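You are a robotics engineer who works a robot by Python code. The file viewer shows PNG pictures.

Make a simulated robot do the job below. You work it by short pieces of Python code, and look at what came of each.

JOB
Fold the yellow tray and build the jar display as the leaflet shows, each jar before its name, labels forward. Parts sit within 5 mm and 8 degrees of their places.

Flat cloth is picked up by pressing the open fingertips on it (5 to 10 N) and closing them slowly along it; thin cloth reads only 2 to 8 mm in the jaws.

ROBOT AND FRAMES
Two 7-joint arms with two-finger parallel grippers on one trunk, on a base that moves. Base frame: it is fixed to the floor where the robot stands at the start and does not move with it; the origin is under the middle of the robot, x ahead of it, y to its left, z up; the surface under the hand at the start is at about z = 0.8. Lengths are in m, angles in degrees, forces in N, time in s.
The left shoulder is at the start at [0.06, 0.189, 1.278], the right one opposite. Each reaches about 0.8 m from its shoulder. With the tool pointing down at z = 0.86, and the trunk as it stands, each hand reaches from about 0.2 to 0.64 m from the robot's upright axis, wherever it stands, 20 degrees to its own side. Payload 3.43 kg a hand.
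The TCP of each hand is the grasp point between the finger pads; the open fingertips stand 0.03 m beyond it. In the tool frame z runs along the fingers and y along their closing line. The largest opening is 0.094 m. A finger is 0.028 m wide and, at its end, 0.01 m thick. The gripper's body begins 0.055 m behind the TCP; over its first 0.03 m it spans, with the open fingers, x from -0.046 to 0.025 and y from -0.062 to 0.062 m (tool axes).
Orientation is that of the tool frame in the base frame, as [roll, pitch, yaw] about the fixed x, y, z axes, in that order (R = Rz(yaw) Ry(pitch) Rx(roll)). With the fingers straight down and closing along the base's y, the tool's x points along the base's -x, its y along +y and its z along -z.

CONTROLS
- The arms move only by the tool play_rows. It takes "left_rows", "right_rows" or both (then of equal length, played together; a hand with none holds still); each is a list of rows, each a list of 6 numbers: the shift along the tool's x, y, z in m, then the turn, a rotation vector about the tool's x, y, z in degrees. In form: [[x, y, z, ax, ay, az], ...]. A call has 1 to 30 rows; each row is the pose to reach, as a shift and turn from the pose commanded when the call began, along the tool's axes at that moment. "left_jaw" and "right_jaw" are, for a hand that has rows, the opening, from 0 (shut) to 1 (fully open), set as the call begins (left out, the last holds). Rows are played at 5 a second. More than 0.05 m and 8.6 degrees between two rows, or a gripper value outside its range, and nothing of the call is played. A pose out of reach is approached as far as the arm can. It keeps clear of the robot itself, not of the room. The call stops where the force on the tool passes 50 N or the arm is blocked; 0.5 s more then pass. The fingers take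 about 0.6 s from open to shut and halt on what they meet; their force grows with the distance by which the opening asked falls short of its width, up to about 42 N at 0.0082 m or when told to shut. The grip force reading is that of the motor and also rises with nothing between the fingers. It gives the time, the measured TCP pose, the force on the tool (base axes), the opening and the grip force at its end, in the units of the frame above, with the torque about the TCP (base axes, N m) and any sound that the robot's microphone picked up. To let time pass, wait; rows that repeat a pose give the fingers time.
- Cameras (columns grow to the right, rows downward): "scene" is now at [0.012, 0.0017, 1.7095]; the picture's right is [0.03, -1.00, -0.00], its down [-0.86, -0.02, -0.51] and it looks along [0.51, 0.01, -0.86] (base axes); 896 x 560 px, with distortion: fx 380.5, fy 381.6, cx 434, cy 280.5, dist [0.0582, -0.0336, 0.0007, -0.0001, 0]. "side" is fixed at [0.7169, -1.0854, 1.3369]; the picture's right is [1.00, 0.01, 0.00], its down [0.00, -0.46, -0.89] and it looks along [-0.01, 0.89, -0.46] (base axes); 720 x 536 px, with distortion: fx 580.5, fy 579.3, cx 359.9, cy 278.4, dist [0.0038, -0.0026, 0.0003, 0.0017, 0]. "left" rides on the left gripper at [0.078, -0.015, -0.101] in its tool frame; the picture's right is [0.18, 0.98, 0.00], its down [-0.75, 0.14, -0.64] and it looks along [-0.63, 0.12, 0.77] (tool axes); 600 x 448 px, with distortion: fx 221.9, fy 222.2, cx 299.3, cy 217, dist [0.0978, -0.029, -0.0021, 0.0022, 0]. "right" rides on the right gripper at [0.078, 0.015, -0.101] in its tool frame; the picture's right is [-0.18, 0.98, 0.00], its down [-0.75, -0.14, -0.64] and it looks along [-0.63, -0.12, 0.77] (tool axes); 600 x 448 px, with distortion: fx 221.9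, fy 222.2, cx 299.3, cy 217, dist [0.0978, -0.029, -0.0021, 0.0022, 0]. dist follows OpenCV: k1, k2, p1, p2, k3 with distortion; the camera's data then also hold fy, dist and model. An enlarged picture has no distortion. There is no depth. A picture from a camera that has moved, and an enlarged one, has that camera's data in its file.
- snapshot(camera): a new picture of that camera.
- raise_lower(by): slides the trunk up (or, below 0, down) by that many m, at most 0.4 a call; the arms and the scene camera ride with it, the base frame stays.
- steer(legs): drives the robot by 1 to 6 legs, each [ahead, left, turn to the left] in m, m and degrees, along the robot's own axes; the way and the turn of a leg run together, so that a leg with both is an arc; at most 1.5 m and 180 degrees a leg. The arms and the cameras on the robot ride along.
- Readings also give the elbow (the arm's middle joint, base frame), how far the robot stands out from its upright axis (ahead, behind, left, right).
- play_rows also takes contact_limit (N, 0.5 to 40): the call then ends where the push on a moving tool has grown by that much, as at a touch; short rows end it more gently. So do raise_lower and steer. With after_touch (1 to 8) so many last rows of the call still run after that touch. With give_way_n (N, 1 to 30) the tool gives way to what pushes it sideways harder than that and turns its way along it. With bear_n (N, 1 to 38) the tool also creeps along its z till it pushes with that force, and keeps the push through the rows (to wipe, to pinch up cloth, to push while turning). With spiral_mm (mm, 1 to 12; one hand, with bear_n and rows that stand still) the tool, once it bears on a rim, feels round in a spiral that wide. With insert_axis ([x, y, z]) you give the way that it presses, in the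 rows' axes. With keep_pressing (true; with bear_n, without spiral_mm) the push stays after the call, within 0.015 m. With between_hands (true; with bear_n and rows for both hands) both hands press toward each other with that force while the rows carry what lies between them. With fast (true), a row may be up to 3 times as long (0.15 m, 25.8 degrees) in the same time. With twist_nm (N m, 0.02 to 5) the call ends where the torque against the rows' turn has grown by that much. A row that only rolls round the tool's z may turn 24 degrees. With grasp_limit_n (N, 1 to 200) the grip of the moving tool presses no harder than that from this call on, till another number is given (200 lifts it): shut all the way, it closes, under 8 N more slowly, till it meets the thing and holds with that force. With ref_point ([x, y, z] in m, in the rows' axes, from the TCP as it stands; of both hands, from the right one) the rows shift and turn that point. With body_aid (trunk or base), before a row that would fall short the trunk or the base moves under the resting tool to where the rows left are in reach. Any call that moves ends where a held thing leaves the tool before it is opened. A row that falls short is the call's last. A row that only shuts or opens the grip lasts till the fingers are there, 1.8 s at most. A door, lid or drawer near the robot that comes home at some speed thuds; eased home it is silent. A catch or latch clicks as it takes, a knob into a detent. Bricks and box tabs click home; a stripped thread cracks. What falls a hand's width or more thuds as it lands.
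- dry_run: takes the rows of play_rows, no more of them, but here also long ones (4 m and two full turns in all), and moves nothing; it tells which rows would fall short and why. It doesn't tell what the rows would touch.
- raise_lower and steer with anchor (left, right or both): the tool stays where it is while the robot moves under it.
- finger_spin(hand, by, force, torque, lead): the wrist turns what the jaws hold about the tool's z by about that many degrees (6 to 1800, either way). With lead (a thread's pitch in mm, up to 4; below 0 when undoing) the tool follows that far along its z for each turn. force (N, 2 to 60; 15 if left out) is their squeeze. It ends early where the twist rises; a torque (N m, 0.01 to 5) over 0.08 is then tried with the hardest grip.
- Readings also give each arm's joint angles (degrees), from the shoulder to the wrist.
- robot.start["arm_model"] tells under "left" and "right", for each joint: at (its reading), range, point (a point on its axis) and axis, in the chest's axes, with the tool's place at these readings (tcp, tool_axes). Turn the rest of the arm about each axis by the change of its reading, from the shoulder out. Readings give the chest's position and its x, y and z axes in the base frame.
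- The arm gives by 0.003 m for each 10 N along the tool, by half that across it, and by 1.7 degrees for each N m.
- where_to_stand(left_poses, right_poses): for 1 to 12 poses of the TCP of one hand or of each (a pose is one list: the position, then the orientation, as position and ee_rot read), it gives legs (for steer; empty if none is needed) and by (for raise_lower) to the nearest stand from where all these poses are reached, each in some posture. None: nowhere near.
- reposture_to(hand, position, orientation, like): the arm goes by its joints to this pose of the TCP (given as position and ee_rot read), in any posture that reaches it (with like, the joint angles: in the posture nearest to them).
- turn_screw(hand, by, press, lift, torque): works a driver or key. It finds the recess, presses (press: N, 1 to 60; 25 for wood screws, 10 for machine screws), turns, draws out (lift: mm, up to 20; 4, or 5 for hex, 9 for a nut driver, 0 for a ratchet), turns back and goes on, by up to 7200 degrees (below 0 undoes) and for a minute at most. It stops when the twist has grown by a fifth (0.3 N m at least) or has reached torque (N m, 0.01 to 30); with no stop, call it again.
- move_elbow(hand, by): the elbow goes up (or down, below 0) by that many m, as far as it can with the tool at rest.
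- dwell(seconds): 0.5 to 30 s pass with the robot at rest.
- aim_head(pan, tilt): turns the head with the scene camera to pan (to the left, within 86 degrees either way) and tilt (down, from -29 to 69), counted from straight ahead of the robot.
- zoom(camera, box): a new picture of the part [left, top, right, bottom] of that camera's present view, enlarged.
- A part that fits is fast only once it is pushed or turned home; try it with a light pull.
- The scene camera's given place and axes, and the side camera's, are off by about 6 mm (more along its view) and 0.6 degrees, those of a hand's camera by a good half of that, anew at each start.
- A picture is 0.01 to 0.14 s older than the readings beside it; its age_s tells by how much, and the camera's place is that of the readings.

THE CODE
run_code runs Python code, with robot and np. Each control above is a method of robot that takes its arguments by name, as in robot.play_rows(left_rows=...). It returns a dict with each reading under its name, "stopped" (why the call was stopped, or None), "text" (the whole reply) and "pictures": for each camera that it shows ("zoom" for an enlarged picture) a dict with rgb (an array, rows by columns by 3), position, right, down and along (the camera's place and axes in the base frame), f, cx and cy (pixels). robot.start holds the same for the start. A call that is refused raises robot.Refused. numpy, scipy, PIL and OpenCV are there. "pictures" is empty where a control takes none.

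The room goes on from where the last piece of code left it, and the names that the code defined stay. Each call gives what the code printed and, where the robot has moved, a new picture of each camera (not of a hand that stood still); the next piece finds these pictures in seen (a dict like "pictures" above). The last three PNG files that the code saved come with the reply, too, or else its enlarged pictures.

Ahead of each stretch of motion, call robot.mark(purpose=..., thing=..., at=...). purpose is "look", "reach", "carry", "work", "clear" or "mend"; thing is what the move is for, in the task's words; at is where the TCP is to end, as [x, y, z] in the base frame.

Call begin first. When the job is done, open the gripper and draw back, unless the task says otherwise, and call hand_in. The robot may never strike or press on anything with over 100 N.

Request:
begin()

```text
The code runs in /workdir/runs/start0.
t: 0.0
left_position: [0.3977, 0.1179, 1.1401]
left_ee_rot: [180.0, -0.1, -180.0]
left_wrist_force: [0.7, 0.7, -0.7]
left_ft_torque: [0.0, 0.0, -0.01]
left_opening: 0.0945
left_finger_force: 0.1
left_joint angles: [-11.9, 15.4, 17.3, 111.6, 0.0, 35.7, 11.9]
left_elbow: [0.218, 0.1544, 1.5462]
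right_position: [0.3062, -0.1714, 1.0856]
right_ee_rot: [-180.0, -0.1, -180.0]
right_wrist_force: [-1.0, -0.2, -0.7]
right_ft_torque: [-0.03, 0.03, -0.01]
right_opening: 0.0942
right_finger_force: 0.0
right_joint angles: [-4.2, -1.5, 41.4, 121.1, 0.0, 19.0, 4.2]
right_elbow: [0.1838, -0.1803, 1.5354]
trunk travel left (down, up): [-0.85, 0.14]
robot x, y, heading: [0.0021, 0.0027, -0.2]
stands out: [0.446, 0.23, 0.266, 0.259]
chest position: [0.0018, -0.0005, 1.2772]
chest axes: [[1.0, 0.0, -0.0011], [0.0, 1.0, 0.0001], [0.0011, -0.0001, 1.0]]
head pan, tilt: [1.5, 59.6]
at 0 s; pictures: scene, right, left, side
```

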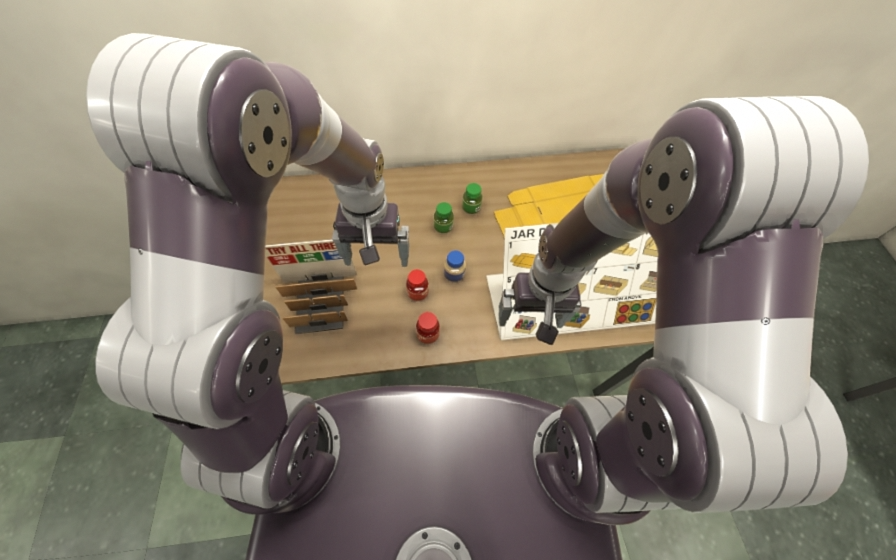

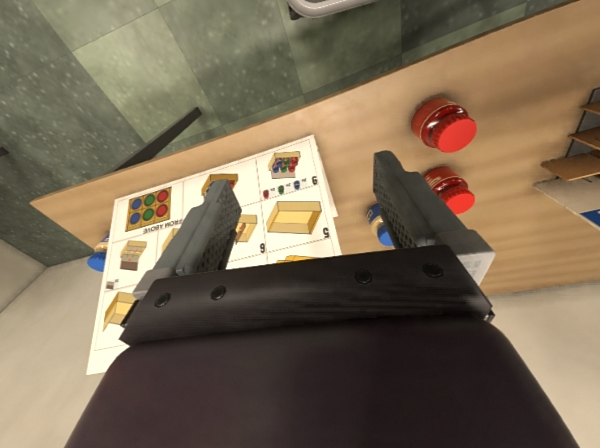

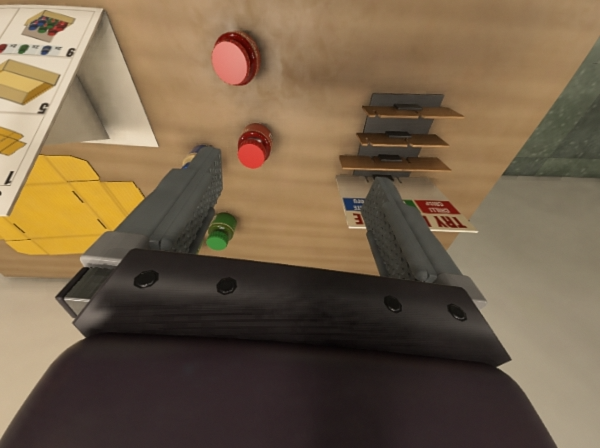

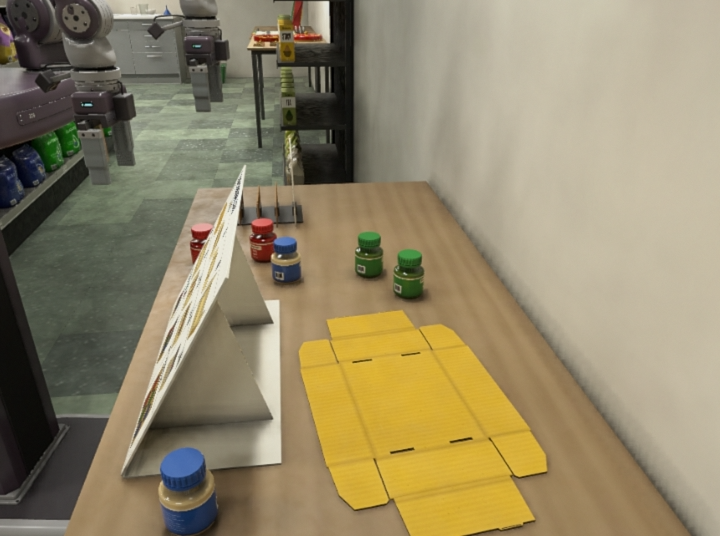

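```python
from PIL import Image
import cv2, json
print(robot.start.keys())
print(robot.start['arm_model'])
def save(p,name):
    Image.fromarray(p['rgb']).save(name)
z=robot.zoom(camera='scene',box=[490,210,670,350]); save(z['pictures']['zoom'],'a.png')
print({k:v for k,v in z['pictures']['zoom'].items() if k!='rgb'}, z['pictures']['zoom']['rgb'].shape)
z=robot.zoom(camera='right',box=[80,120,350,380]); Image.fromarray(z['pictures']['zoom']['rgb'][::-1,::-1]).save('b.png')
z=robot.zoom(camera='scene',box=[250,230,390,345]); save(z['pictures']['zoom'],'c.png')
```

```text
dict_keys(['stopped', 'text', 't', 'left_position', 'left_ee_rot', 'left_wrist_force', 'left_ft_torque', 'left_opening', 'left_finger_force', 'left_joint angles', 'left_elbow', 'right_position', 'right_ee_rot', 'right_wrist_force', 'right_ft_torque', 'right_opening', 'right_finger_force', 'right_joint angles', 'right_elbow', 'trunk travel left (down, up)', 'robot x, y, heading', 'stands out', 'chest position', 'chest axes', 'head pan, tilt', 'pictures', 'arm_model'])
{'left': {'at': [-11.94, 15.37, 17.31, 111.58, -0.01, 35.73, 11.94], 'range': [[-129.0, 129.0], [-18.0, 155.0], [-26.0, 95.0], [2.0, 147.0], [-164.0, 164.0], [-115.0, 55.0], [-172.0, 172.0]], 'point': [[0.0587, 0.189, -0.0996], [0.0586, 0.189, 0.0004], [0.0996, 0.1803, 0.1536], [0.2119, 0.1566, 0.2686], [0.2889, 0.1403, 0.2187], [0.3942, 0.1181, 0.0695], [0.3943, 0.118, -0.0005]], 'axis': [[-0.0011, 0.0001, 1.0], [0.2069, 0.9784, 0.0001], [0.2069, 0.9784, 0.0001], [0.2069, 0.9784, 0.0001], [-0.5723, 0.1209, 0.8111], [0.2069, 0.9784, 0.0001], [-0.0012, 0.0001, 1.0]], 'slides': [False, False, False, False, False, False, False], 'tcp': [0.3944, 0.118, -0.1355], 'tool_axes': [[-1.0, 0.0, -0.0012], [0.0, 1.0, -0.0001], [0.0012, -0.0001, -1.0]]},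 'right': {'at': [-4.2, -1.5, 41.41, 121.1, -0.01, 18.99, 4.21], 'range': [[-129.0, 129.0], [-18.0, 155.0], [-26.0, 95.0], [2.0, 147.0], [-164.0, 164.0], [-115.0, 55.0], [-172.0, 172.0]], 'point': [[0.0587, -0.1887, -0.0995], [0.0586, -0.1886, 0.0005], [0.0543, -0.1889, 0.1592], [0.1823, -0.1795, 0.2589], [0.2431, -0.175, 0.1884], [0.303, -0.1707, 0.0145], [0.3031, -0.1707, -0.0555]], 'axis': [[0.0011, -0.0001, -1.0], [-0.0732, 0.9973, -0.0002], [-0.0732, 0.9973, -0.0002], [-0.0732, 0.9973, -0.0002], [0.3255, 0.0237, -0.9452], [-0.0734, 0.9973, -0.0003], [0.0011, -0.0002, -1.0]], 'slides': [False, False, False, False, False, False, False], 'tcp': [0.3032, -0.1707, -0.1905], 'tool_axes': [[-1.0, -0.0001, -0.0011], [-0.0001, 1.0, -0.0002], [0.0011, -0.0002, -1.0]]}}
{'position': array([1.2000e-02, 1.7000e-03, 1.7095e+00]), 'right': array([ 2.680e-02, -9.996e-01, -2.000e-04]), 'down': array([-0.8624, -0.023 , -0.5057]), 'along': array([ 0.5056,  0.0137, -0.8627]), 'f': 1539.9, 'cx': -134.7, 'cy': 283.6, 'age_s': 0.022} (563, 896, 3)
at 0 s; pictures: a.png, b.png, c.png
```

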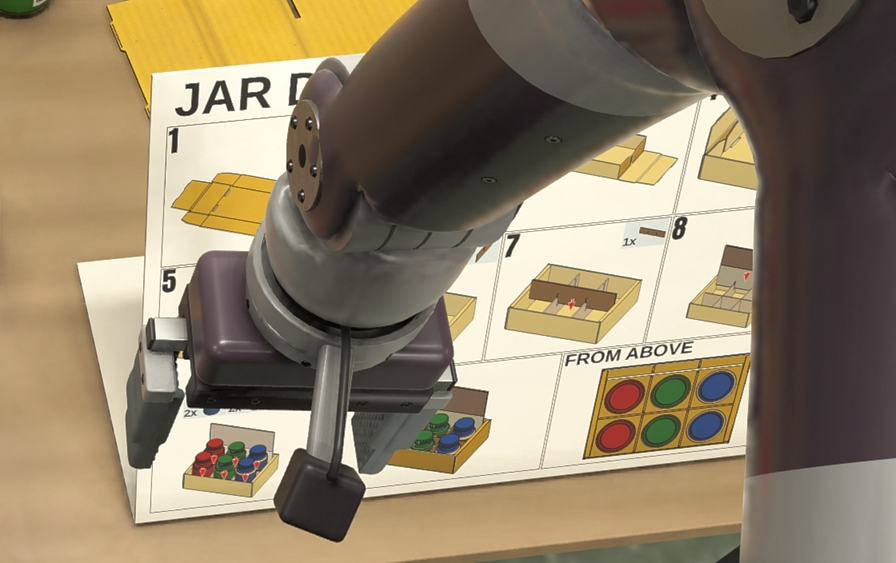

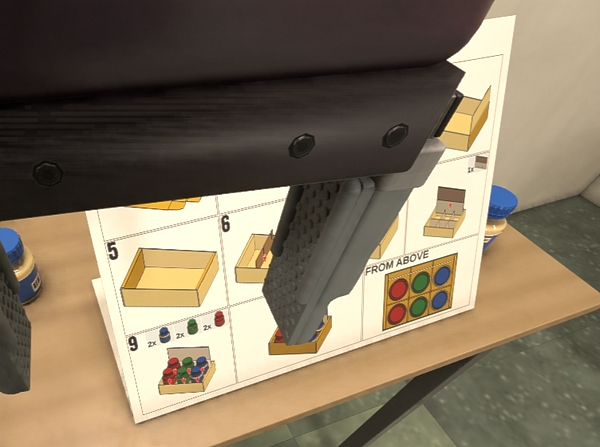

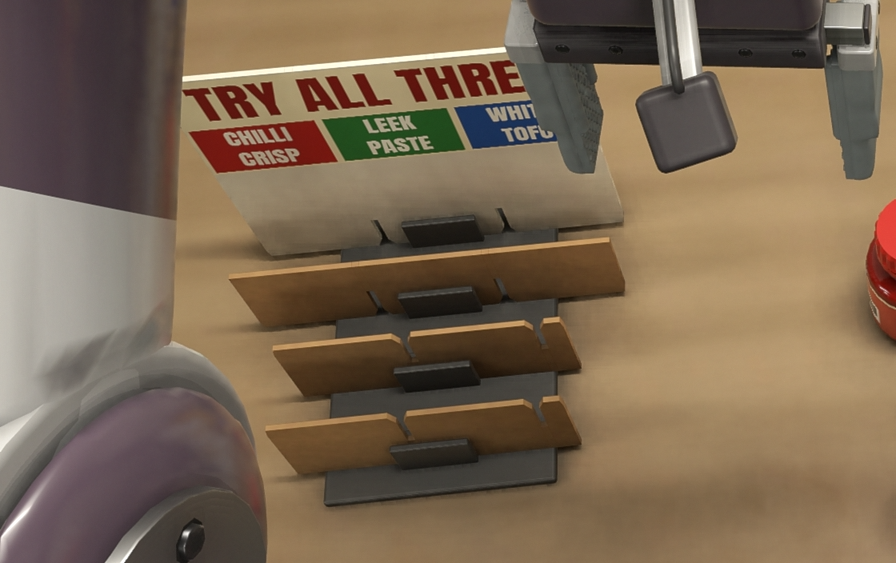

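```python
Z={}
def zoom(cam,box,name,flip=False):
    z=robot.zoom(camera=cam,box=box)['pictures']['zoom']; Z[name]=z
    Image.fromarray(z['rgb'][::-1,::-1] if flip else z['rgb']).save(name+'.png'); return z
zoom('side',[280,295,560,536],'a')
zoom('side',[170,190,450,330],'b')
zoom('left',[0,0,180,270],'c',True)
```

```text
at 0 s; pictures: a.png, b.png, c.png
```

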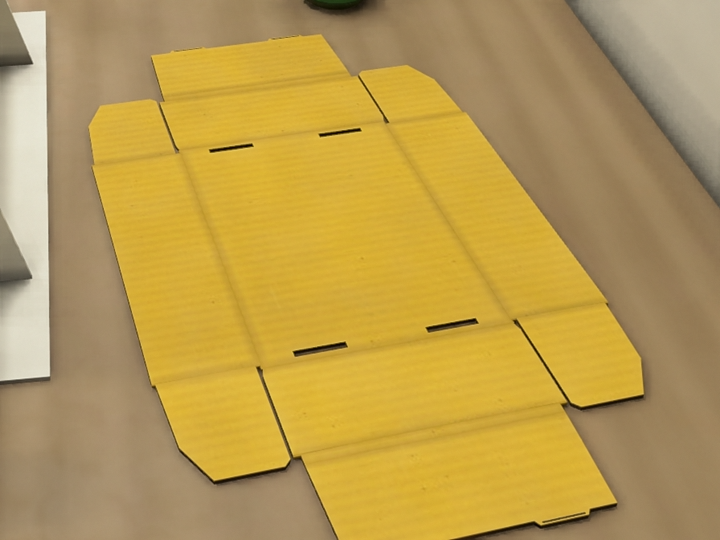

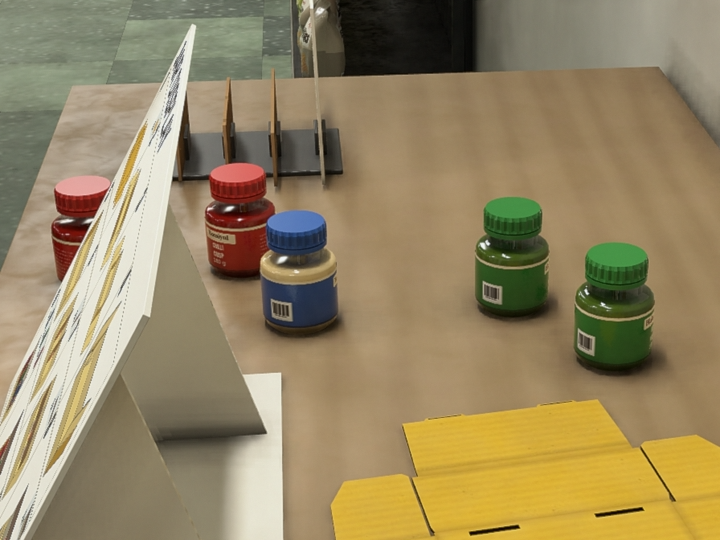

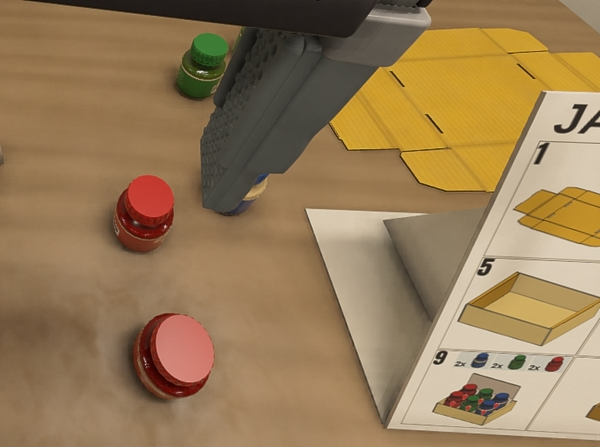

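```python
from scipy.spatial.transform import Rotation as Rot
S0=robot.start['pictures']
for k,v in S0.items(): print(k,{a:b for a,b in v.items() if a!='rgb'})
def ray(p,u,v):
    f=p['f']; fy=p.get('fy',f)
    if p.get('dist') is not None:
        K=np.array([[f,0,p['cx']],[0,fy,p['cy']],[0,0,1.]])
        xy=cv2.undistortPointsIter(np.array([[[u,v]]],float),K,np.array(p['dist'],float),None,None,(3,100,1e-9))[0,0]
    else: xy=((u-p['cx'])/f,(v-p['cy'])/fy)
    d=np.array(p['right'])*xy[0]+np.array(p['down'])*xy[1]+np.array(p['along'])
    return np.array(p['position'],float),d/np.linalg.norm(d)
def onz(p,u,v,z=0.8):
    o,d=ray(p,u,v); return o+d*(z-o[2])/d[2]
def proj(p,X):
    X=np.atleast_2d(np.array(X,float))-np.array(p['position'])
    c=np.stack([X@np.array(p['right']),X@np.array(p['down']),X@np.array(p['along'])],1)
    f=p['f']; fy=p.get('fy',f)
    K=np.array([[f,0,p['cx']],[0,fy,p['cy']],[0,0,1.]])
    D=np.array(p['dist'],float) if p.get('dist') is not None else np.zeros(5)
    return cv2.projectPoints(c,np.zeros(3),np.zeros(3),K,D)[0][:,0]
def tri(*obs):
    A=np.zeros((3,3));b=np.zeros(3);rs=[]
    for p,u,v in obs:
        o,d=ray(p,u,v);M=np.eye(3)-np.outer(d,d);A+=M;b+=M@o;rs.append((o,M))
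    X=np.linalg.solve(A,b); return X,[round(float(np.linalg.norm(M@(X-o))),4) for o,M in rs]
np.set_printoptions(precision=4,suppress=True,linewidth=160)
sc=S0['scene'];sd=S0['side']
print('jars')
for n,a,b in [('red1',(427,321),(201,228)),('red2',(416,277),(262,223)),('blue',(455,258),(285,241)),('g1',(443,209),(369,236)),('g2',(473,189),(410,255))]:
    print(n,tri((sc,*a),(sd,*b)))
print('blue2',onz(sd,183,461,0.86))
a=Z['a']
for n,uv in dict(b_nl=(178,152),b_fl=(387,123),b_nr=(260,368),b_fr=(516,320),wn_l=(93,165),wn_r=(153,386),wf_l=(466,113),wf_r=(608,303),fl_n=(152,56),fl_f=(322,35),fr_f=(617,504),el_n=(160,101),el_f=(359,75),er_n=(292,457),er_f=(566,403)).items(): print(n,onz(a,*uv,0.803))
print('table',[onz(sd,*uv) for uv in [(198,188),(428,181),(700,520),(68,530)]])
print('table sc',[onz(sc,*uv) for uv in [(283,382),(655,343),(270,177),(620,149)]])
print('stand',[onz(sd,*uv) for uv in [(122,474),(281,462),(279,300)]],onz(sc,487,276),onz(sc,502,339))
print(tri((sc,505,227),(sd,245,166)))
```

```text
scene {'position': array([1.2000e-02, 1.7000e-03, 1.7095e+00]), 'right': array([ 2.680e-02, -9.996e-01, -2.000e-04]), 'down': array([-0.8624, -0.023 , -0.5057]), 'along': array([ 0.5056,  0.0137, -0.8627]), 'f': 380.5, 'cx': 434.0, 'cy': 280.5, 'fy': 381.6, 'dist': array([ 0.0582, -0.0336,  0.0007, -0.0001,  0.    ]), 'model': 'radial', 'age_s': 0.022}
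right {'position': array([ 0.2286, -0.1564,  1.1879]), 'right': array([ 1.845e-01,  9.828e-01, -6.000e-04]), 'down': array([ 0.7544, -0.1412,  0.6411]), 'along': array([ 0.6299, -0.1188, -0.7674]), 'f': 221.9, 'cx': 299.3, 'cy': 217.0, 'fy': 222.2, 'dist': array([ 0.0978, -0.029 , -0.0021,  0.0022,  0.    ]), 'model': 'radial', 'age_s': 0.022}
left {'position': array([0.3216, 0.1033, 1.2427]), 'right': array([-1.825e-01,  9.832e-01,  9.000e-04]), 'down': array([0.7538, 0.1393, 0.6422]), 'along': array([ 0.6313,  0.1178, -0.7666]), 'f': 221.9, 'cx': 299.3, 'cy': 217.0, 'fy': 222.2, 'dist': array([ 0.0978, -0.029 , -0.0021,  0.0022,  0.    ]), 'model': 'radial', 'age_s': 0.043}
side {'position': array([ 0.7169, -1.0854,  1.3369]), 'right': array([1.    , 0.0089, 0.    ]), 'down': array([ 0.0041, -0.455 , -0.8905]), 'along': array([-0.0079,  0.8904, -0.455 ]), 'f': 580.5, 'cx': 359.9, 'cy': 278.4, 'fy': 579.3, 'dist': array([ 0.0038, -0.0026,  0.0003,  0.0017,  0.    ]), 'model': 'radial', 'age_s': 0.042}
jars
red1 (array([0.381 , 0.0271, 0.8858]), [0.0029, 0.0029])
red2 (array([0.5017, 0.0595, 0.8845]), [0.0026, 0.0026])
blue (array([ 0.562 , -0.0386,  0.8852]), [0.0019, 0.0019])
g1 (array([ 0.7274, -0.005 ,  0.8828]), [0.0024, 0.0024])
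g2 (array([ 0.8047, -0.0914,  0.8816]), [0.0034, 0.0034])
blue2 [ 0.5148 -0.603   0.86  ]
b_nl [ 0.6764 -0.3332  0.803 ]
b_fl [ 0.827  -0.2958  0.803 ]
b_nr [ 0.7311 -0.5399  0.803 ]
b_fr [ 0.882  -0.5001  0.803 ]
wn_l [ 0.6182 -0.3491  0.803 ]
wn_r [ 0.6719 -0.554   0.803 ]
wf_l [ 0.8865 -0.2822  0.803 ]
wf_r [ 0.9397 -0.4851  0.803 ]
fl_n [ 0.6504 -0.2034  0.803 ]
fl_f [ 0.7869 -0.1692  0.803 ]
fr_f [ 0.9074 -0.6307  0.803 ]
el_n [ 0.6602 -0.2681  0.803 ]
el_f [ 0.812  -0.2302  0.803 ]
er_n [ 0.7468 -0.6027  0.803 ]
er_f [ 0.8969 -0.5644  0.803 ]
table [array([0.2278, 0.5444, 0.8   ]), array([0.9079, 0.6166, 0.8   ]), array([ 1.0923, -0.6256,  0.8   ]), array([ 0.3917, -0.6464,  0.8   ])]
table sc [array([0.2573, 0.3669, 0.8   ]), array([ 0.3801, -0.5389,  0.8   ]), array([0.9195, 0.5589, 0.8   ]), array([ 1.0798, -0.6032,  0.8   ])]
stand [array([ 0.4207, -0.5646,  0.8   ]), array([ 0.613 , -0.5428,  0.8   ]), array([ 0.555 , -0.1262,  0.8   ])] [ 0.5635 -0.1311  0.8   ] [ 0.3784 -0.1607  0.8   ]
(array([ 0.5197, -0.1366,  1.0658]), [0.0044, 0.0044])
at 0 s; pictures: none, as the robot has not moved
```

```python
zoom('side',[320,440,440,530],'a')
zoom('side',[440,430,560,536],'b')
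zoom('side',[290,300,470,400],'c')
```

```text
at 0 s; pictures: a.png, b.png, c.png
```

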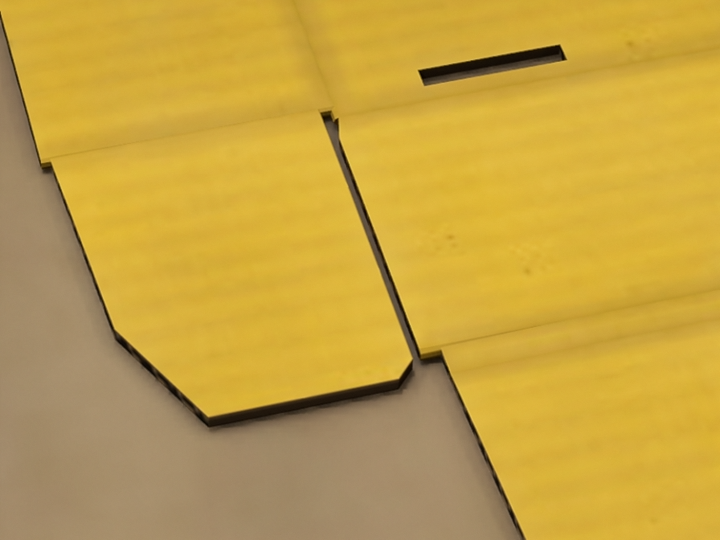

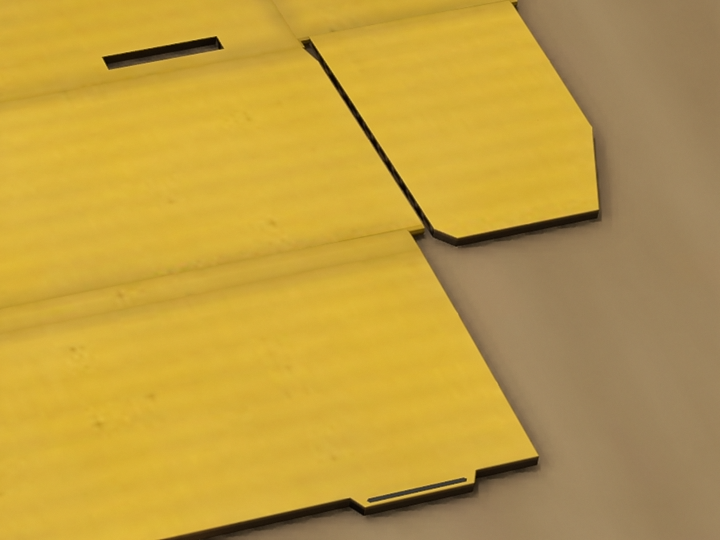

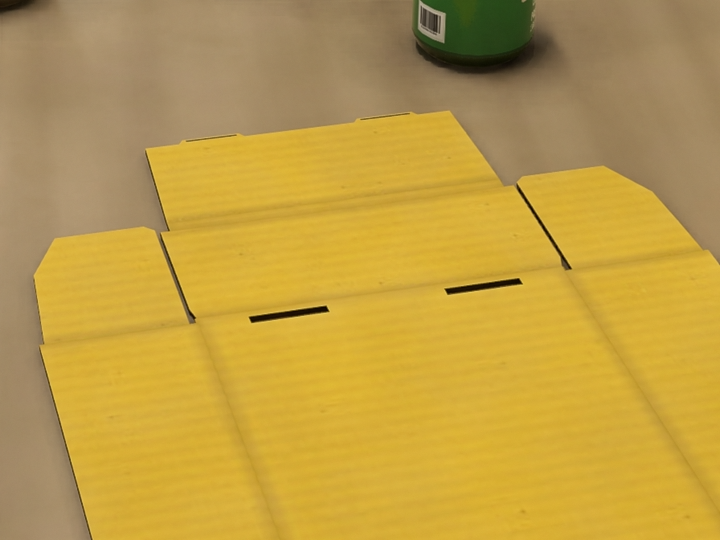

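```python
zoom('scene',[480,160,630,254],'d')
zoom('side',[0,0,360,536],'e')
zoom('left',[0,140,160,270],'f',True)
```

```text
at 0 s; pictures: d.png, e.png, f.png
```

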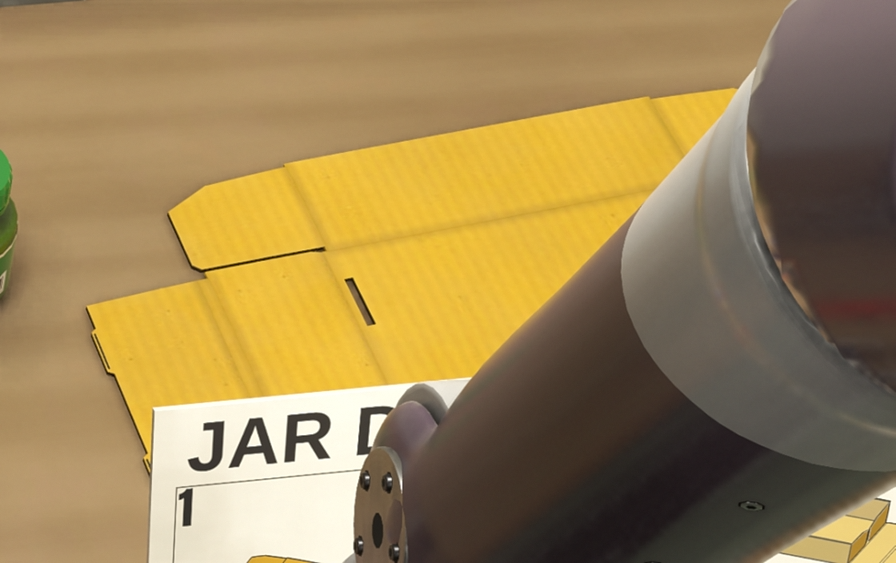

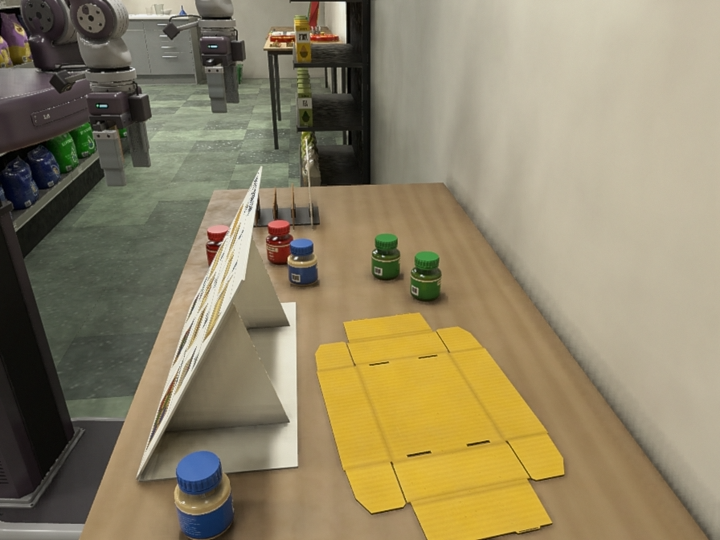

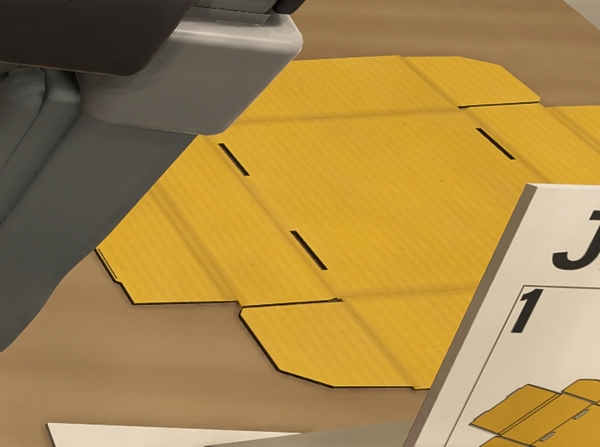

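```python
c=Z['c'];d=Z['d'];f=Z['f'];a=Z['a'];b=Z['b']
def fl(p,u,v): 
    h,w=p['rgb'].shape[:2]; return (p,w-1-u,h-1-v)
print('flap far corner',tri((c,450,111),(d,87,306)))
print('base far-left',tri((c,568,267),(d,325,249)))
print('wall far-left',tri((c,709,250),(d,285,164)))
print('slot far end',tri((c,520,281),(d,349,279),fl(f,221,144)))
print('slot near end',tri((c,446,292),(d,372,324),fl(f,247,175)))
print('flap near corner',tri((c,146,149),fl(f,133,302)))
print('base near-left',tri((c,192,320),fl(f,341,299)))
print('wall far-right',tri((b,515,3),(d,650,98),fl(f,402,56)))
print('base far-right',tri((b,305,41),fl(f,460,107)))
print('robot',[tri((sd,*u),(sc,*v)) for u,v in [((76,100),(430,387))]])
print('column',onz(sd,58,428,0.25),onz(sd,70,428,0.25))
for y in (-0.1,-0.2,0):
    for uv in [(0,235),(58,428),(76,85),(76,120),(0,155),(100,418)]:
        o,dd=ray(sd,*uv); print(y,uv,o+dd*(y-o[1])/dd[1])
```

```text
flap far corner (array([ 0.7896, -0.1627,  0.8027]), [0.0039, 0.0039])
base far-left (array([ 0.8311, -0.2884,  0.8025]), [0.0042, 0.0042])
wall far-left (array([ 0.8912, -0.2735,  0.8014]), [0.0043, 0.0043])
slot far end (array([ 0.8085, -0.3026,  0.806 ]), [0.0038, 0.0071, 0.005])
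slot near end (array([ 0.7785, -0.3107,  0.8062]), [0.0041, 0.007, 0.0046])
flap near corner (array([ 0.6502, -0.2067,  0.8053]), [0.0002, 0.0002])
base near-left (array([ 0.676 , -0.3371,  0.8064]), [0.0001, 0.0001])
wall far-right (array([ 0.9415, -0.4815,  0.8056]), [0.005, 0.0086, 0.0061])
base far-right (array([ 0.8813, -0.5032,  0.8069]), [0.0014, 0.0014])
robot [(array([0.1712, 0.016 , 1.1404]), [0.0092, 0.0092])]
column [-0.1206  0.1335  0.25  ] [-0.0877  0.1338  0.25  ]
-0.1 (0, 235) [ 0.0419 -0.1     0.9208]
-0.1 (58, 428) [ 0.0399 -0.1     0.4582]
-0.1 (76, 85) [ 0.2429 -0.1     1.1875]
-0.1 (76, 120) [ 0.2303 -0.1     1.131 ]
-0.1 (0, 155) [ 0.0845 -0.1     1.071 ]
-0.1 (100, 418) [ 0.1393 -0.1     0.4874]
-0.2 (0, 235) [ 0.1104 -0.2     0.963 ]
-0.2 (58, 428) [ 0.1086 -0.2     0.5474]
-0.2 (76, 85) [ 0.291  -0.2     1.2027]
-0.2 (76, 120) [ 0.2797 -0.2     1.1519]
-0.2 (0, 155) [ 0.1487 -0.2     1.098 ]
-0.2 (100, 418) [ 0.1979 -0.2     0.5736]
0 (0, 235) [-0.0266  0.      0.8785]
0 (58, 428) [-0.0288  0.      0.3691]
0 (76, 85) [0.1948 0.     1.1724]
0 (76, 120) [0.1809 0.     1.1101]
0 (0, 155) [0.0203 0.     1.044 ]
0 (100, 418) [0.0806 0.     0.4011]
at 0 s; pictures: none, as the robot has not moved
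```

```python
rc=S0['right']; lc=S0['left']
print('leg foot',tri((sc,596,392),(rc,197,112)), onz(sc,596,392,0), onz(rc,197,112,0))
print('table right front corner',onz(rc,30,203,0.8),'front edge',onz(rc,560,5,0.8))
for z in (0.1,0.2,0.3): print('base',z,[onz(rc,*uv,z) for uv in [(290,5),(300,17),(330,16),(375,2)]])
print('leaflet top',tri((sc,505,227),(sd,245,166)),tri((rc,87,375),(sd,229,276)))
print('leaflet bottom',onz(rc,313,135,0.803),onz(rc,115,199,0.803))
print('blue2',tri((rc,97,262),(sd,183,461)))
zoom('right',[240,0,420,70],'a')
zoom('side',[0,380,160,536],'b')
zoom('left',[130,130,270,260],'c')
```

```text
leg foot (array([ 0.4265, -0.6363,  0.1545]), [0.0013, 0.0013]) [ 0.4668 -0.6984  0.    ] [ 0.4571 -0.7093  0.    ]
table right front corner [ 0.4114 -0.7483  0.8   ] front edge [0.2783 0.1536 0.8   ]
base 0.1 [array([ 0.1854, -0.1829,  0.1   ]), array([ 0.2203, -0.1543,  0.1   ]), array([ 0.2381, -0.0503,  0.1   ]), array([0.2349, 0.1022, 0.1   ])]
base 0.2 [array([ 0.1893, -0.1805,  0.2   ]), array([ 0.2211, -0.1545,  0.2   ]), array([ 0.2372, -0.06  ,  0.2   ]), array([0.2343, 0.0785, 0.2   ])]
base 0.3 [array([ 0.1933, -0.178 ,  0.3   ]), array([ 0.2218, -0.1547,  0.3   ]), array([ 0.2363, -0.0698,  0.3   ]), array([0.2337, 0.0547, 0.3   ])]
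leaflet top (array([ 0.5197, -0.1366,  1.0658]), [0.0044, 0.0044]) (array([ 0.5766, -0.5501,  1.0657]), [0.0002, 0.0002])
leaflet bottom [ 0.3697 -0.1595  0.803 ] [ 0.4296 -0.5758  0.803 ]
blue2 (array([ 0.5228, -0.6281,  0.8835]), [0.0024, 0.0024])
at 0 s; pictures: a.png, b.png, c.png
```

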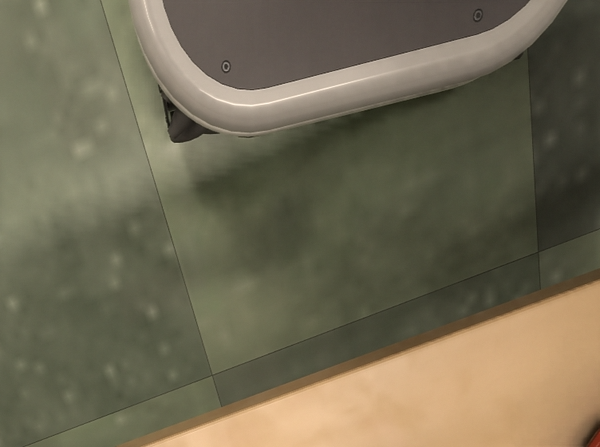

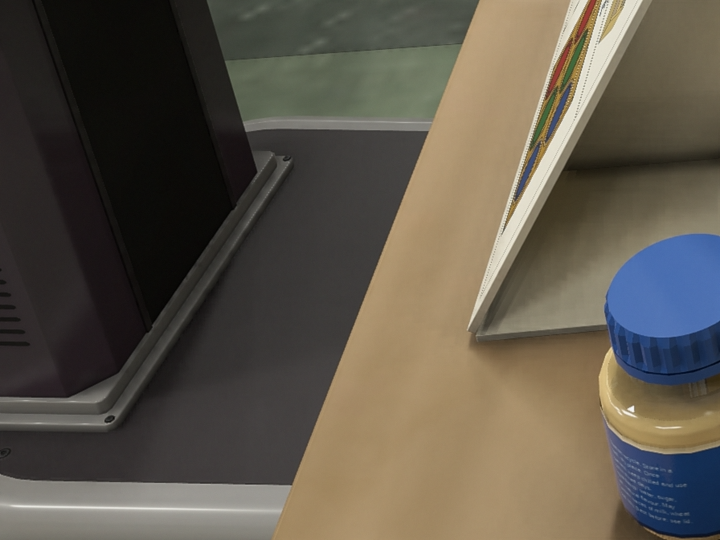

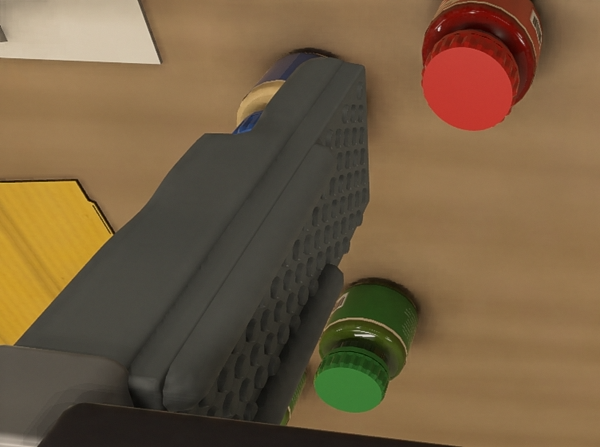

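```python
from scipy.spatial.transform import Slerp
from scipy.interpolate import PchipInterpolator
last=robot.start
def Rm(e): return Rot.from_euler('xyz',e,degrees=True).as_matrix()
def Rz(a): return Rot.from_euler('z',a,degrees=True).as_matrix()
def Rax(ax,a): ax=np.array(ax,float); return Rot.from_rotvec(ax/np.linalg.norm(ax)*np.radians(a)).as_matrix()
RD=np.diag([-1.,1,-1])
def down(yaw): return Rz(yaw)@RD
def meas(h,r=None):
    r=r or last; return np.array(r[h+'_position'],float),Rm(r[h+'_ee_rot'])
CMD={}
def sync(hs=('left','right')):
    for h in hs: CMD[h]=meas(h)
sync()
def ang(A,B): return np.degrees(Rot.from_matrix(A.T@B).magnitude())
def torows(h,poses):
    p0,R0=CMD[h]
    return [list(map(float,np.r_[R0.T@(np.array(p)-p0),Rot.from_matrix(R0.T@R).as_rotvec(degrees=True)])) for p,R in poses]
def curve(h,wps,v=0.035,w=7.5,n=None,ease=True,start=None):
    # smooth path through waypoints; v: m per row, w: deg per row (peak)
    P=[start or CMD[h]]+[(np.array(p,float),R) for p,R in wps]
    s=np.r_[0,np.cumsum([max(np.linalg.norm(b[0]-a[0])/v,ang(a[1],b[1])/w,1e-3) for a,b in zip(P,P[1:])])]
    f=PchipInterpolator(s,np.array([p for p,_ in P])); g=Slerp(s,Rot.from_matrix([R for _,R in P]))
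    if n is None: n=int(np.ceil(s[-1]+(1.5 if ease else 0)))
    n=max(n,1)
    if ease and n>=4:
        sp=np.ones(n); sp[0]=0.55; sp[-1]=0.35; sp[-2]=0.8
    else: sp=np.ones(n)
    t=np.cumsum(sp)/sp.sum()*s[-1]; t=np.clip(t,0,s[-1])
    return [(f(x),g(x).as_matrix()) for x in t]
def show(r):
    print('t',r['t'],'stopped:',r['stopped'])
    for h in ('left','right'):
        if h+'_position' in r: print(' ',h,np.array(r[h+'_position']),r[h+'_ee_rot'],'F',r[h+'_wrist_force'],'T',r[h+'_ft_torque'],'open',r[h+'_opening'],'grip',r[h+'_finger_force'])
    for l in r['text'].split('\n'):
        if not l.startswith(('left_','right_','t:','trunk travel','robot x','stands out','chest','head pan')): print('  >',l)
def play(left=None,right=None,quiet=False,**kw):
    global last
    a={}; L={'left':left,'right':right}
    n=max(len(x) for x in L.values() if x)
    for h,ps in L.items():
        if ps: 
            ps=list(ps)+[ps[-1]]*(n-len(ps)); L[h]=ps; a[h+'_rows']=torows(h,ps)
    r=robot.play_rows(**a,**kw); last=r
    for h,ps in L.items():
        if ps: CMD[h]=(np.array(ps[-1][0],float),ps[-1][1]) if (r['stopped'] is None and not any(k in kw for k in('bear_n','give_way_n'))) else meas(h)
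    if not quiet: show(r)
    return r
def dry(left=None,right=None):
    a={}; n=max(len(x) for x in (left,right) if x)
    for h,ps in (('left',left),('right',right)):
        if ps: a[h+'_rows']=torows(h,list(ps)+[ps[-1]]*(n-len(ps)))
    print(robot.dry_run(**a)['text'])
Lp=curve('left',[([0.44,0.14,1.15],down(-85.6))],n=16)
Rp=curve('right',[([0.40,-0.17,1.15],down(94.4))],n=16)
dry(Lp,Rp)
```

```text
every row is in reach
at 0 s; pictures: scene, side
```

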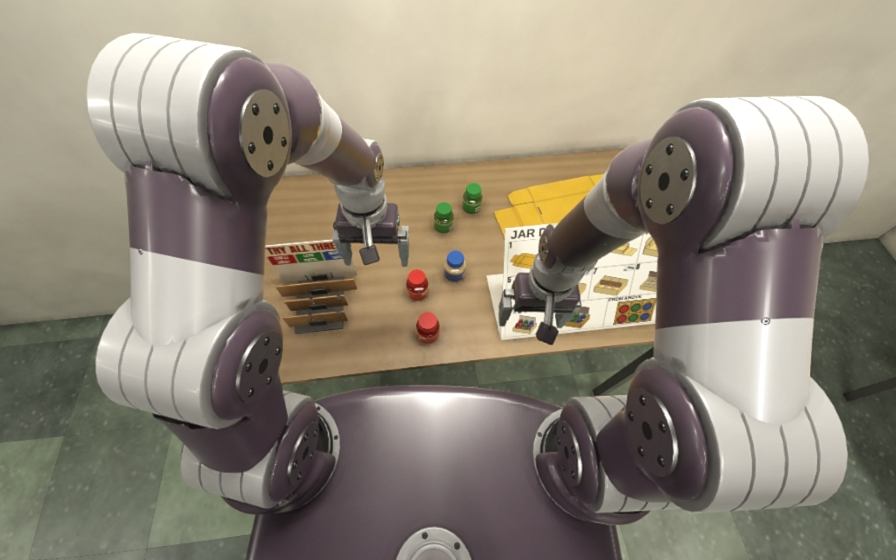

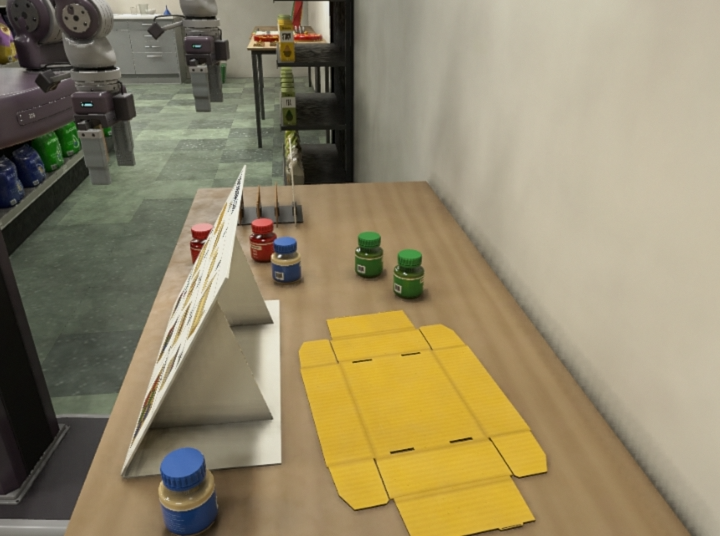

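```python
zoom('left',[320,80,490,245],'rackL0',True)
zoom('scene',[395,175,495,350],'jarsS0')
zoom('side',[225,145,345,235],'rackSide0')
Z['rackS0']=robot.zoom(camera='scene',box=[250,230,390,345])['pictures']['zoom']
for k in 'abc': pass
```

```text
at 0 s; pictures: rackL0.png, jarsS0.png, rackSide0.png
```

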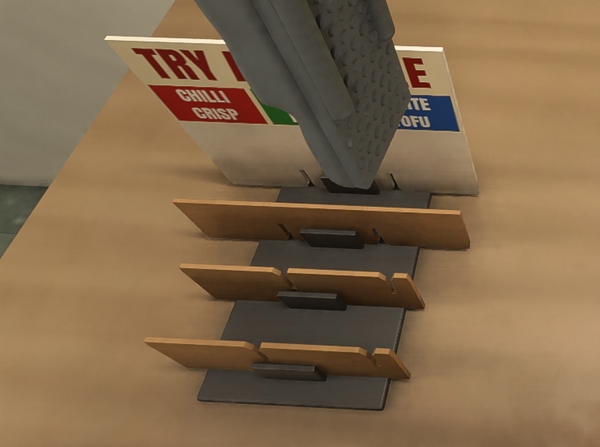

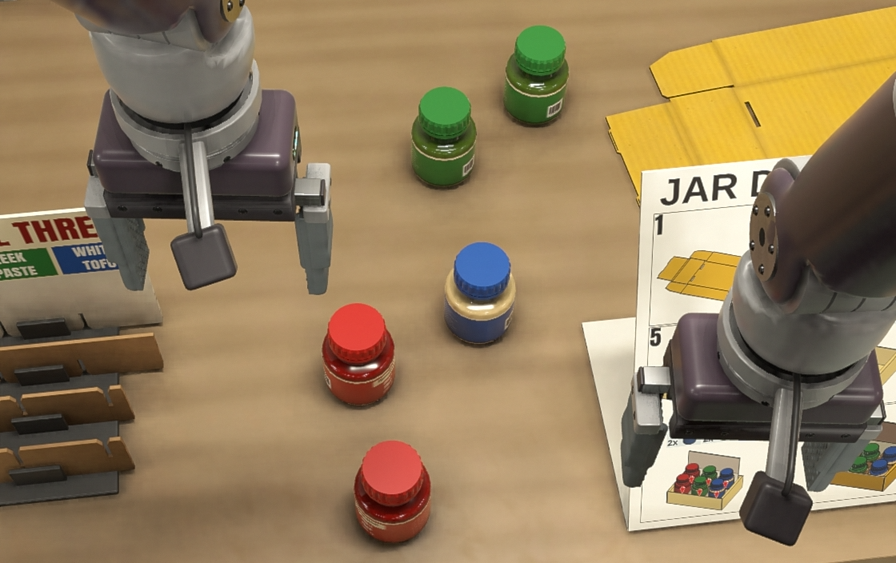

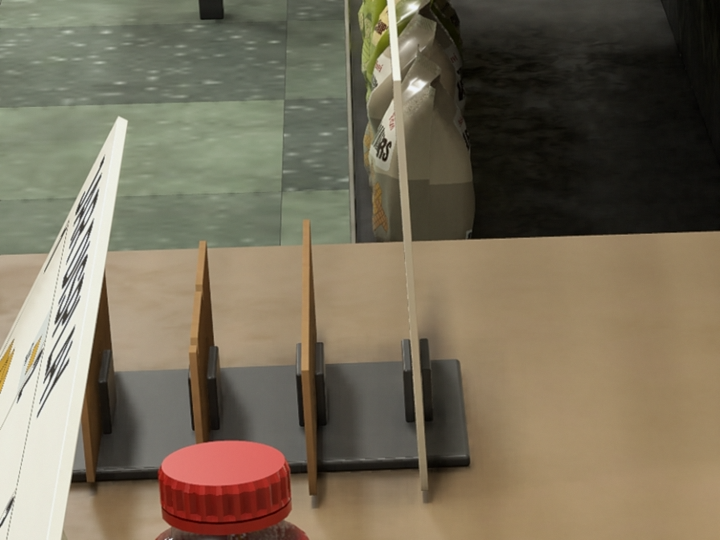

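```python
robot.mark(purpose='reach',thing='yellow tray',at=[0.707,-0.498,0.86])
play(Lp,Rp,left_jaw=0.0)
def steer(legs,**kw):
    global last
    r=robot.steer(legs=legs,**kw); last=r; sync(); show(r); print(r['robot x, y, heading']); return r
def leg_to(x,y,hd):
    # one arc leg from the present stand to the goal
    x0,y0,h0=last['robot x, y, heading']; th=np.radians(hd-h0)
    d=Rz(-h0)[:2,:2]@np.array([x-x0,y-y0])
    if abs(th)>1e-6:
        V=np.array([[np.sin(th),-(1-np.cos(th))],[1-np.cos(th),np.sin(th)]])/th; d=np.linalg.solve(V,d)
    return [float(d[0]),float(d[1]),float(hd-h0)]
steer([leg_to(0.09,-0.42,10)])
zoom('scene',[320,230,540,400],'a')
```

```text
t 4.5 stopped: None
  left [0.4381 0.1398 1.1522] [179.8, -0.1, 94.3] F [0.1, 0.1, -0.2] T [0.02, -0.04, 0.0] open 0.0001 grip 32.4
  right [ 0.3969 -0.1676  1.1508] [179.9, 0.1, -85.6] F [-0.3, -0.5, 0.0] T [0.01, 0.01, 0.04] open 0.0942 grip 0.0
  > left joints allow a turn about the tool's z of: [90.0, -250.0]
  > right joints allow a turn about the tool's z of: [260.0, -80.0]
t 6.9 stopped: None
  left [ 0.4961 -0.2129  1.1514] [179.7, -0.4, 104.2] F [0.7, -0.7, -0.6] T [0.07, 0.04, 0.0] open 0.0001 grip 32.8
  right [ 0.5082 -0.524   1.1504] [179.9, 0.4, -75.6] F [0.8, -0.2, -0.1] T [0.06, 0.01, -0.03] open 0.0942 grip 0.2
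[0.0872, -0.4232, 10.4]
at 7 s; pictures: scene, right, left, side, a.png
```

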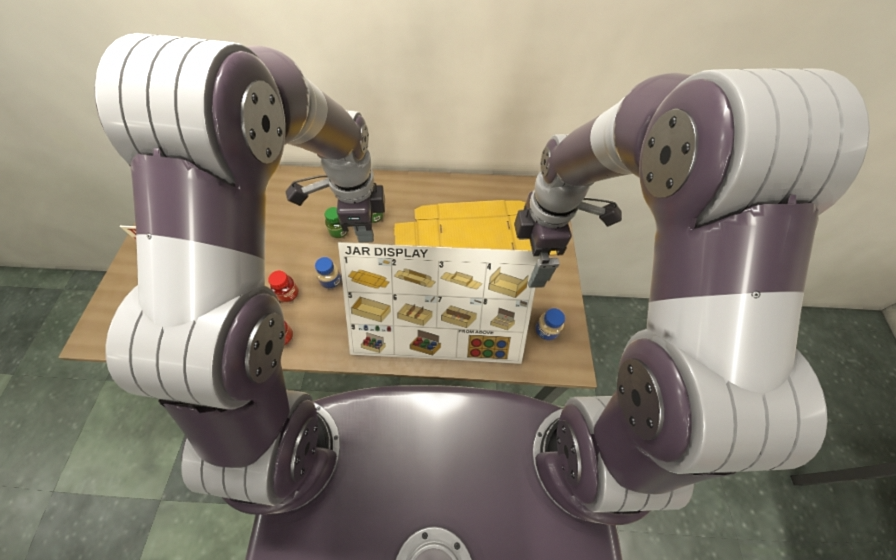

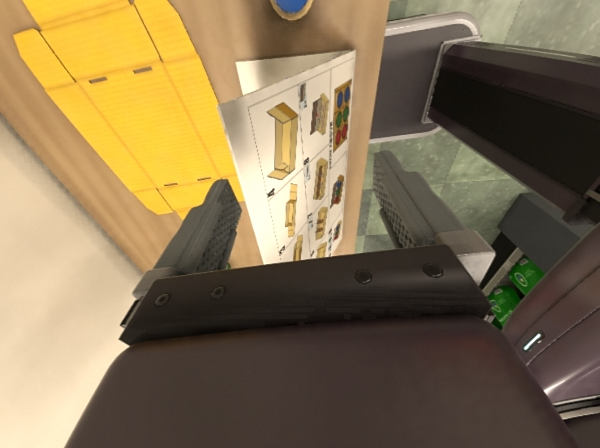

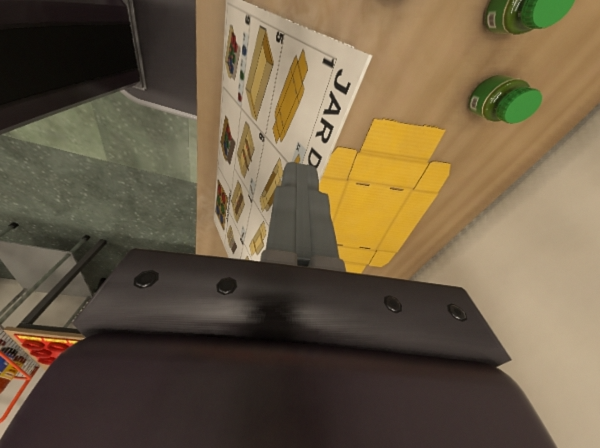

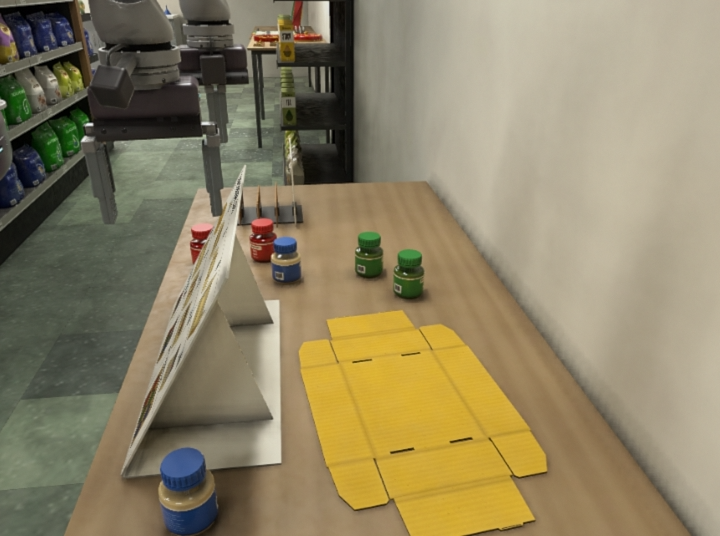

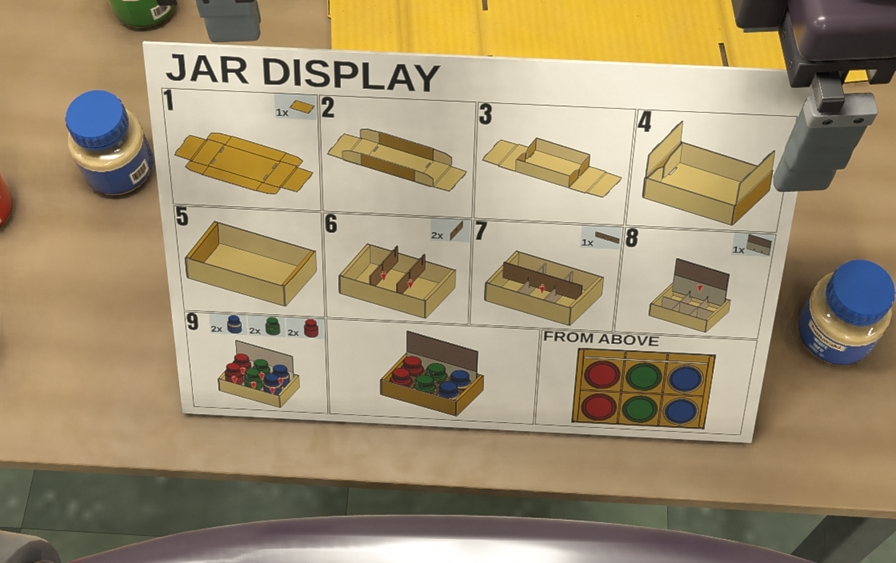

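```python
S1=dict(seen)
zoom('scene',[340,250,440,330],'a')
zoom('scene',[432,255,537,335],'b')
zoom('scene',[395,320,525,368],'c')
```

```text
at 7 s; pictures: a.png, b.png, c.png
```

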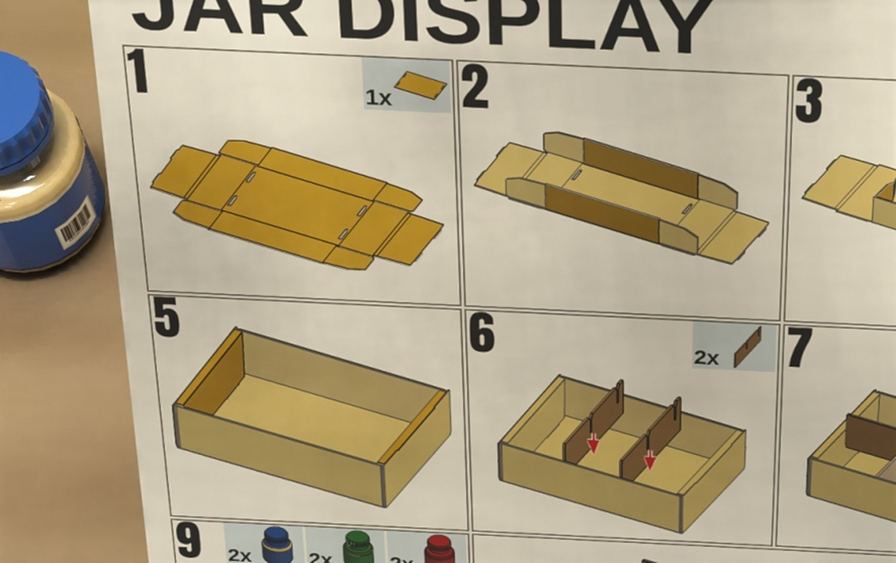

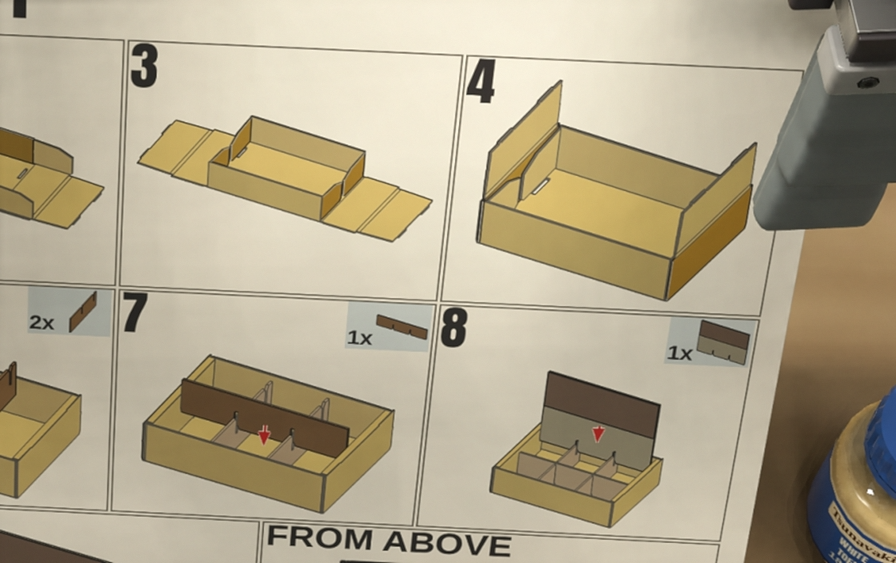

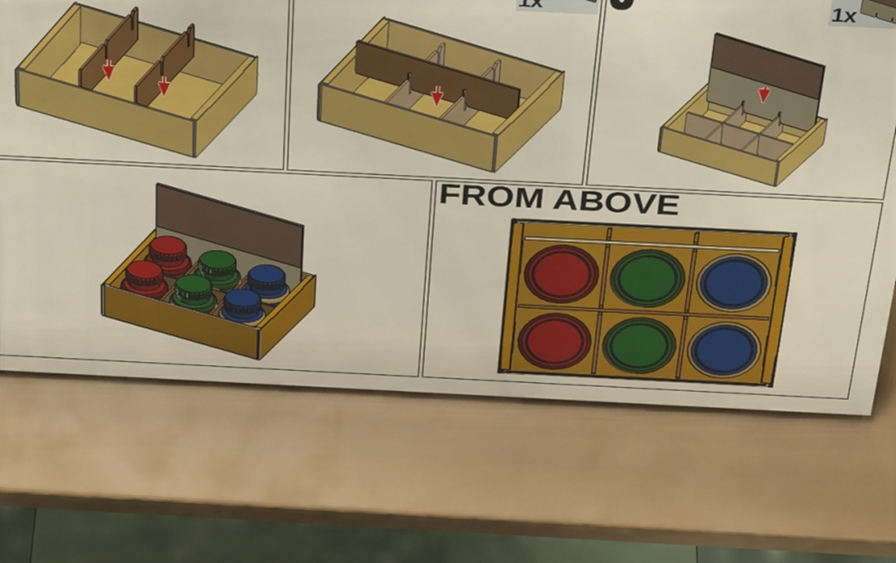

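```python
zoom('right',[0,0,250,230],'bR1')
zoom('left',[300,105,470,285],'bL1')
zoom('scene',[385,185,540,265],'bS1')
```

```text
at 7 s; pictures: bR1.png, bL1.png, bS1.png
```

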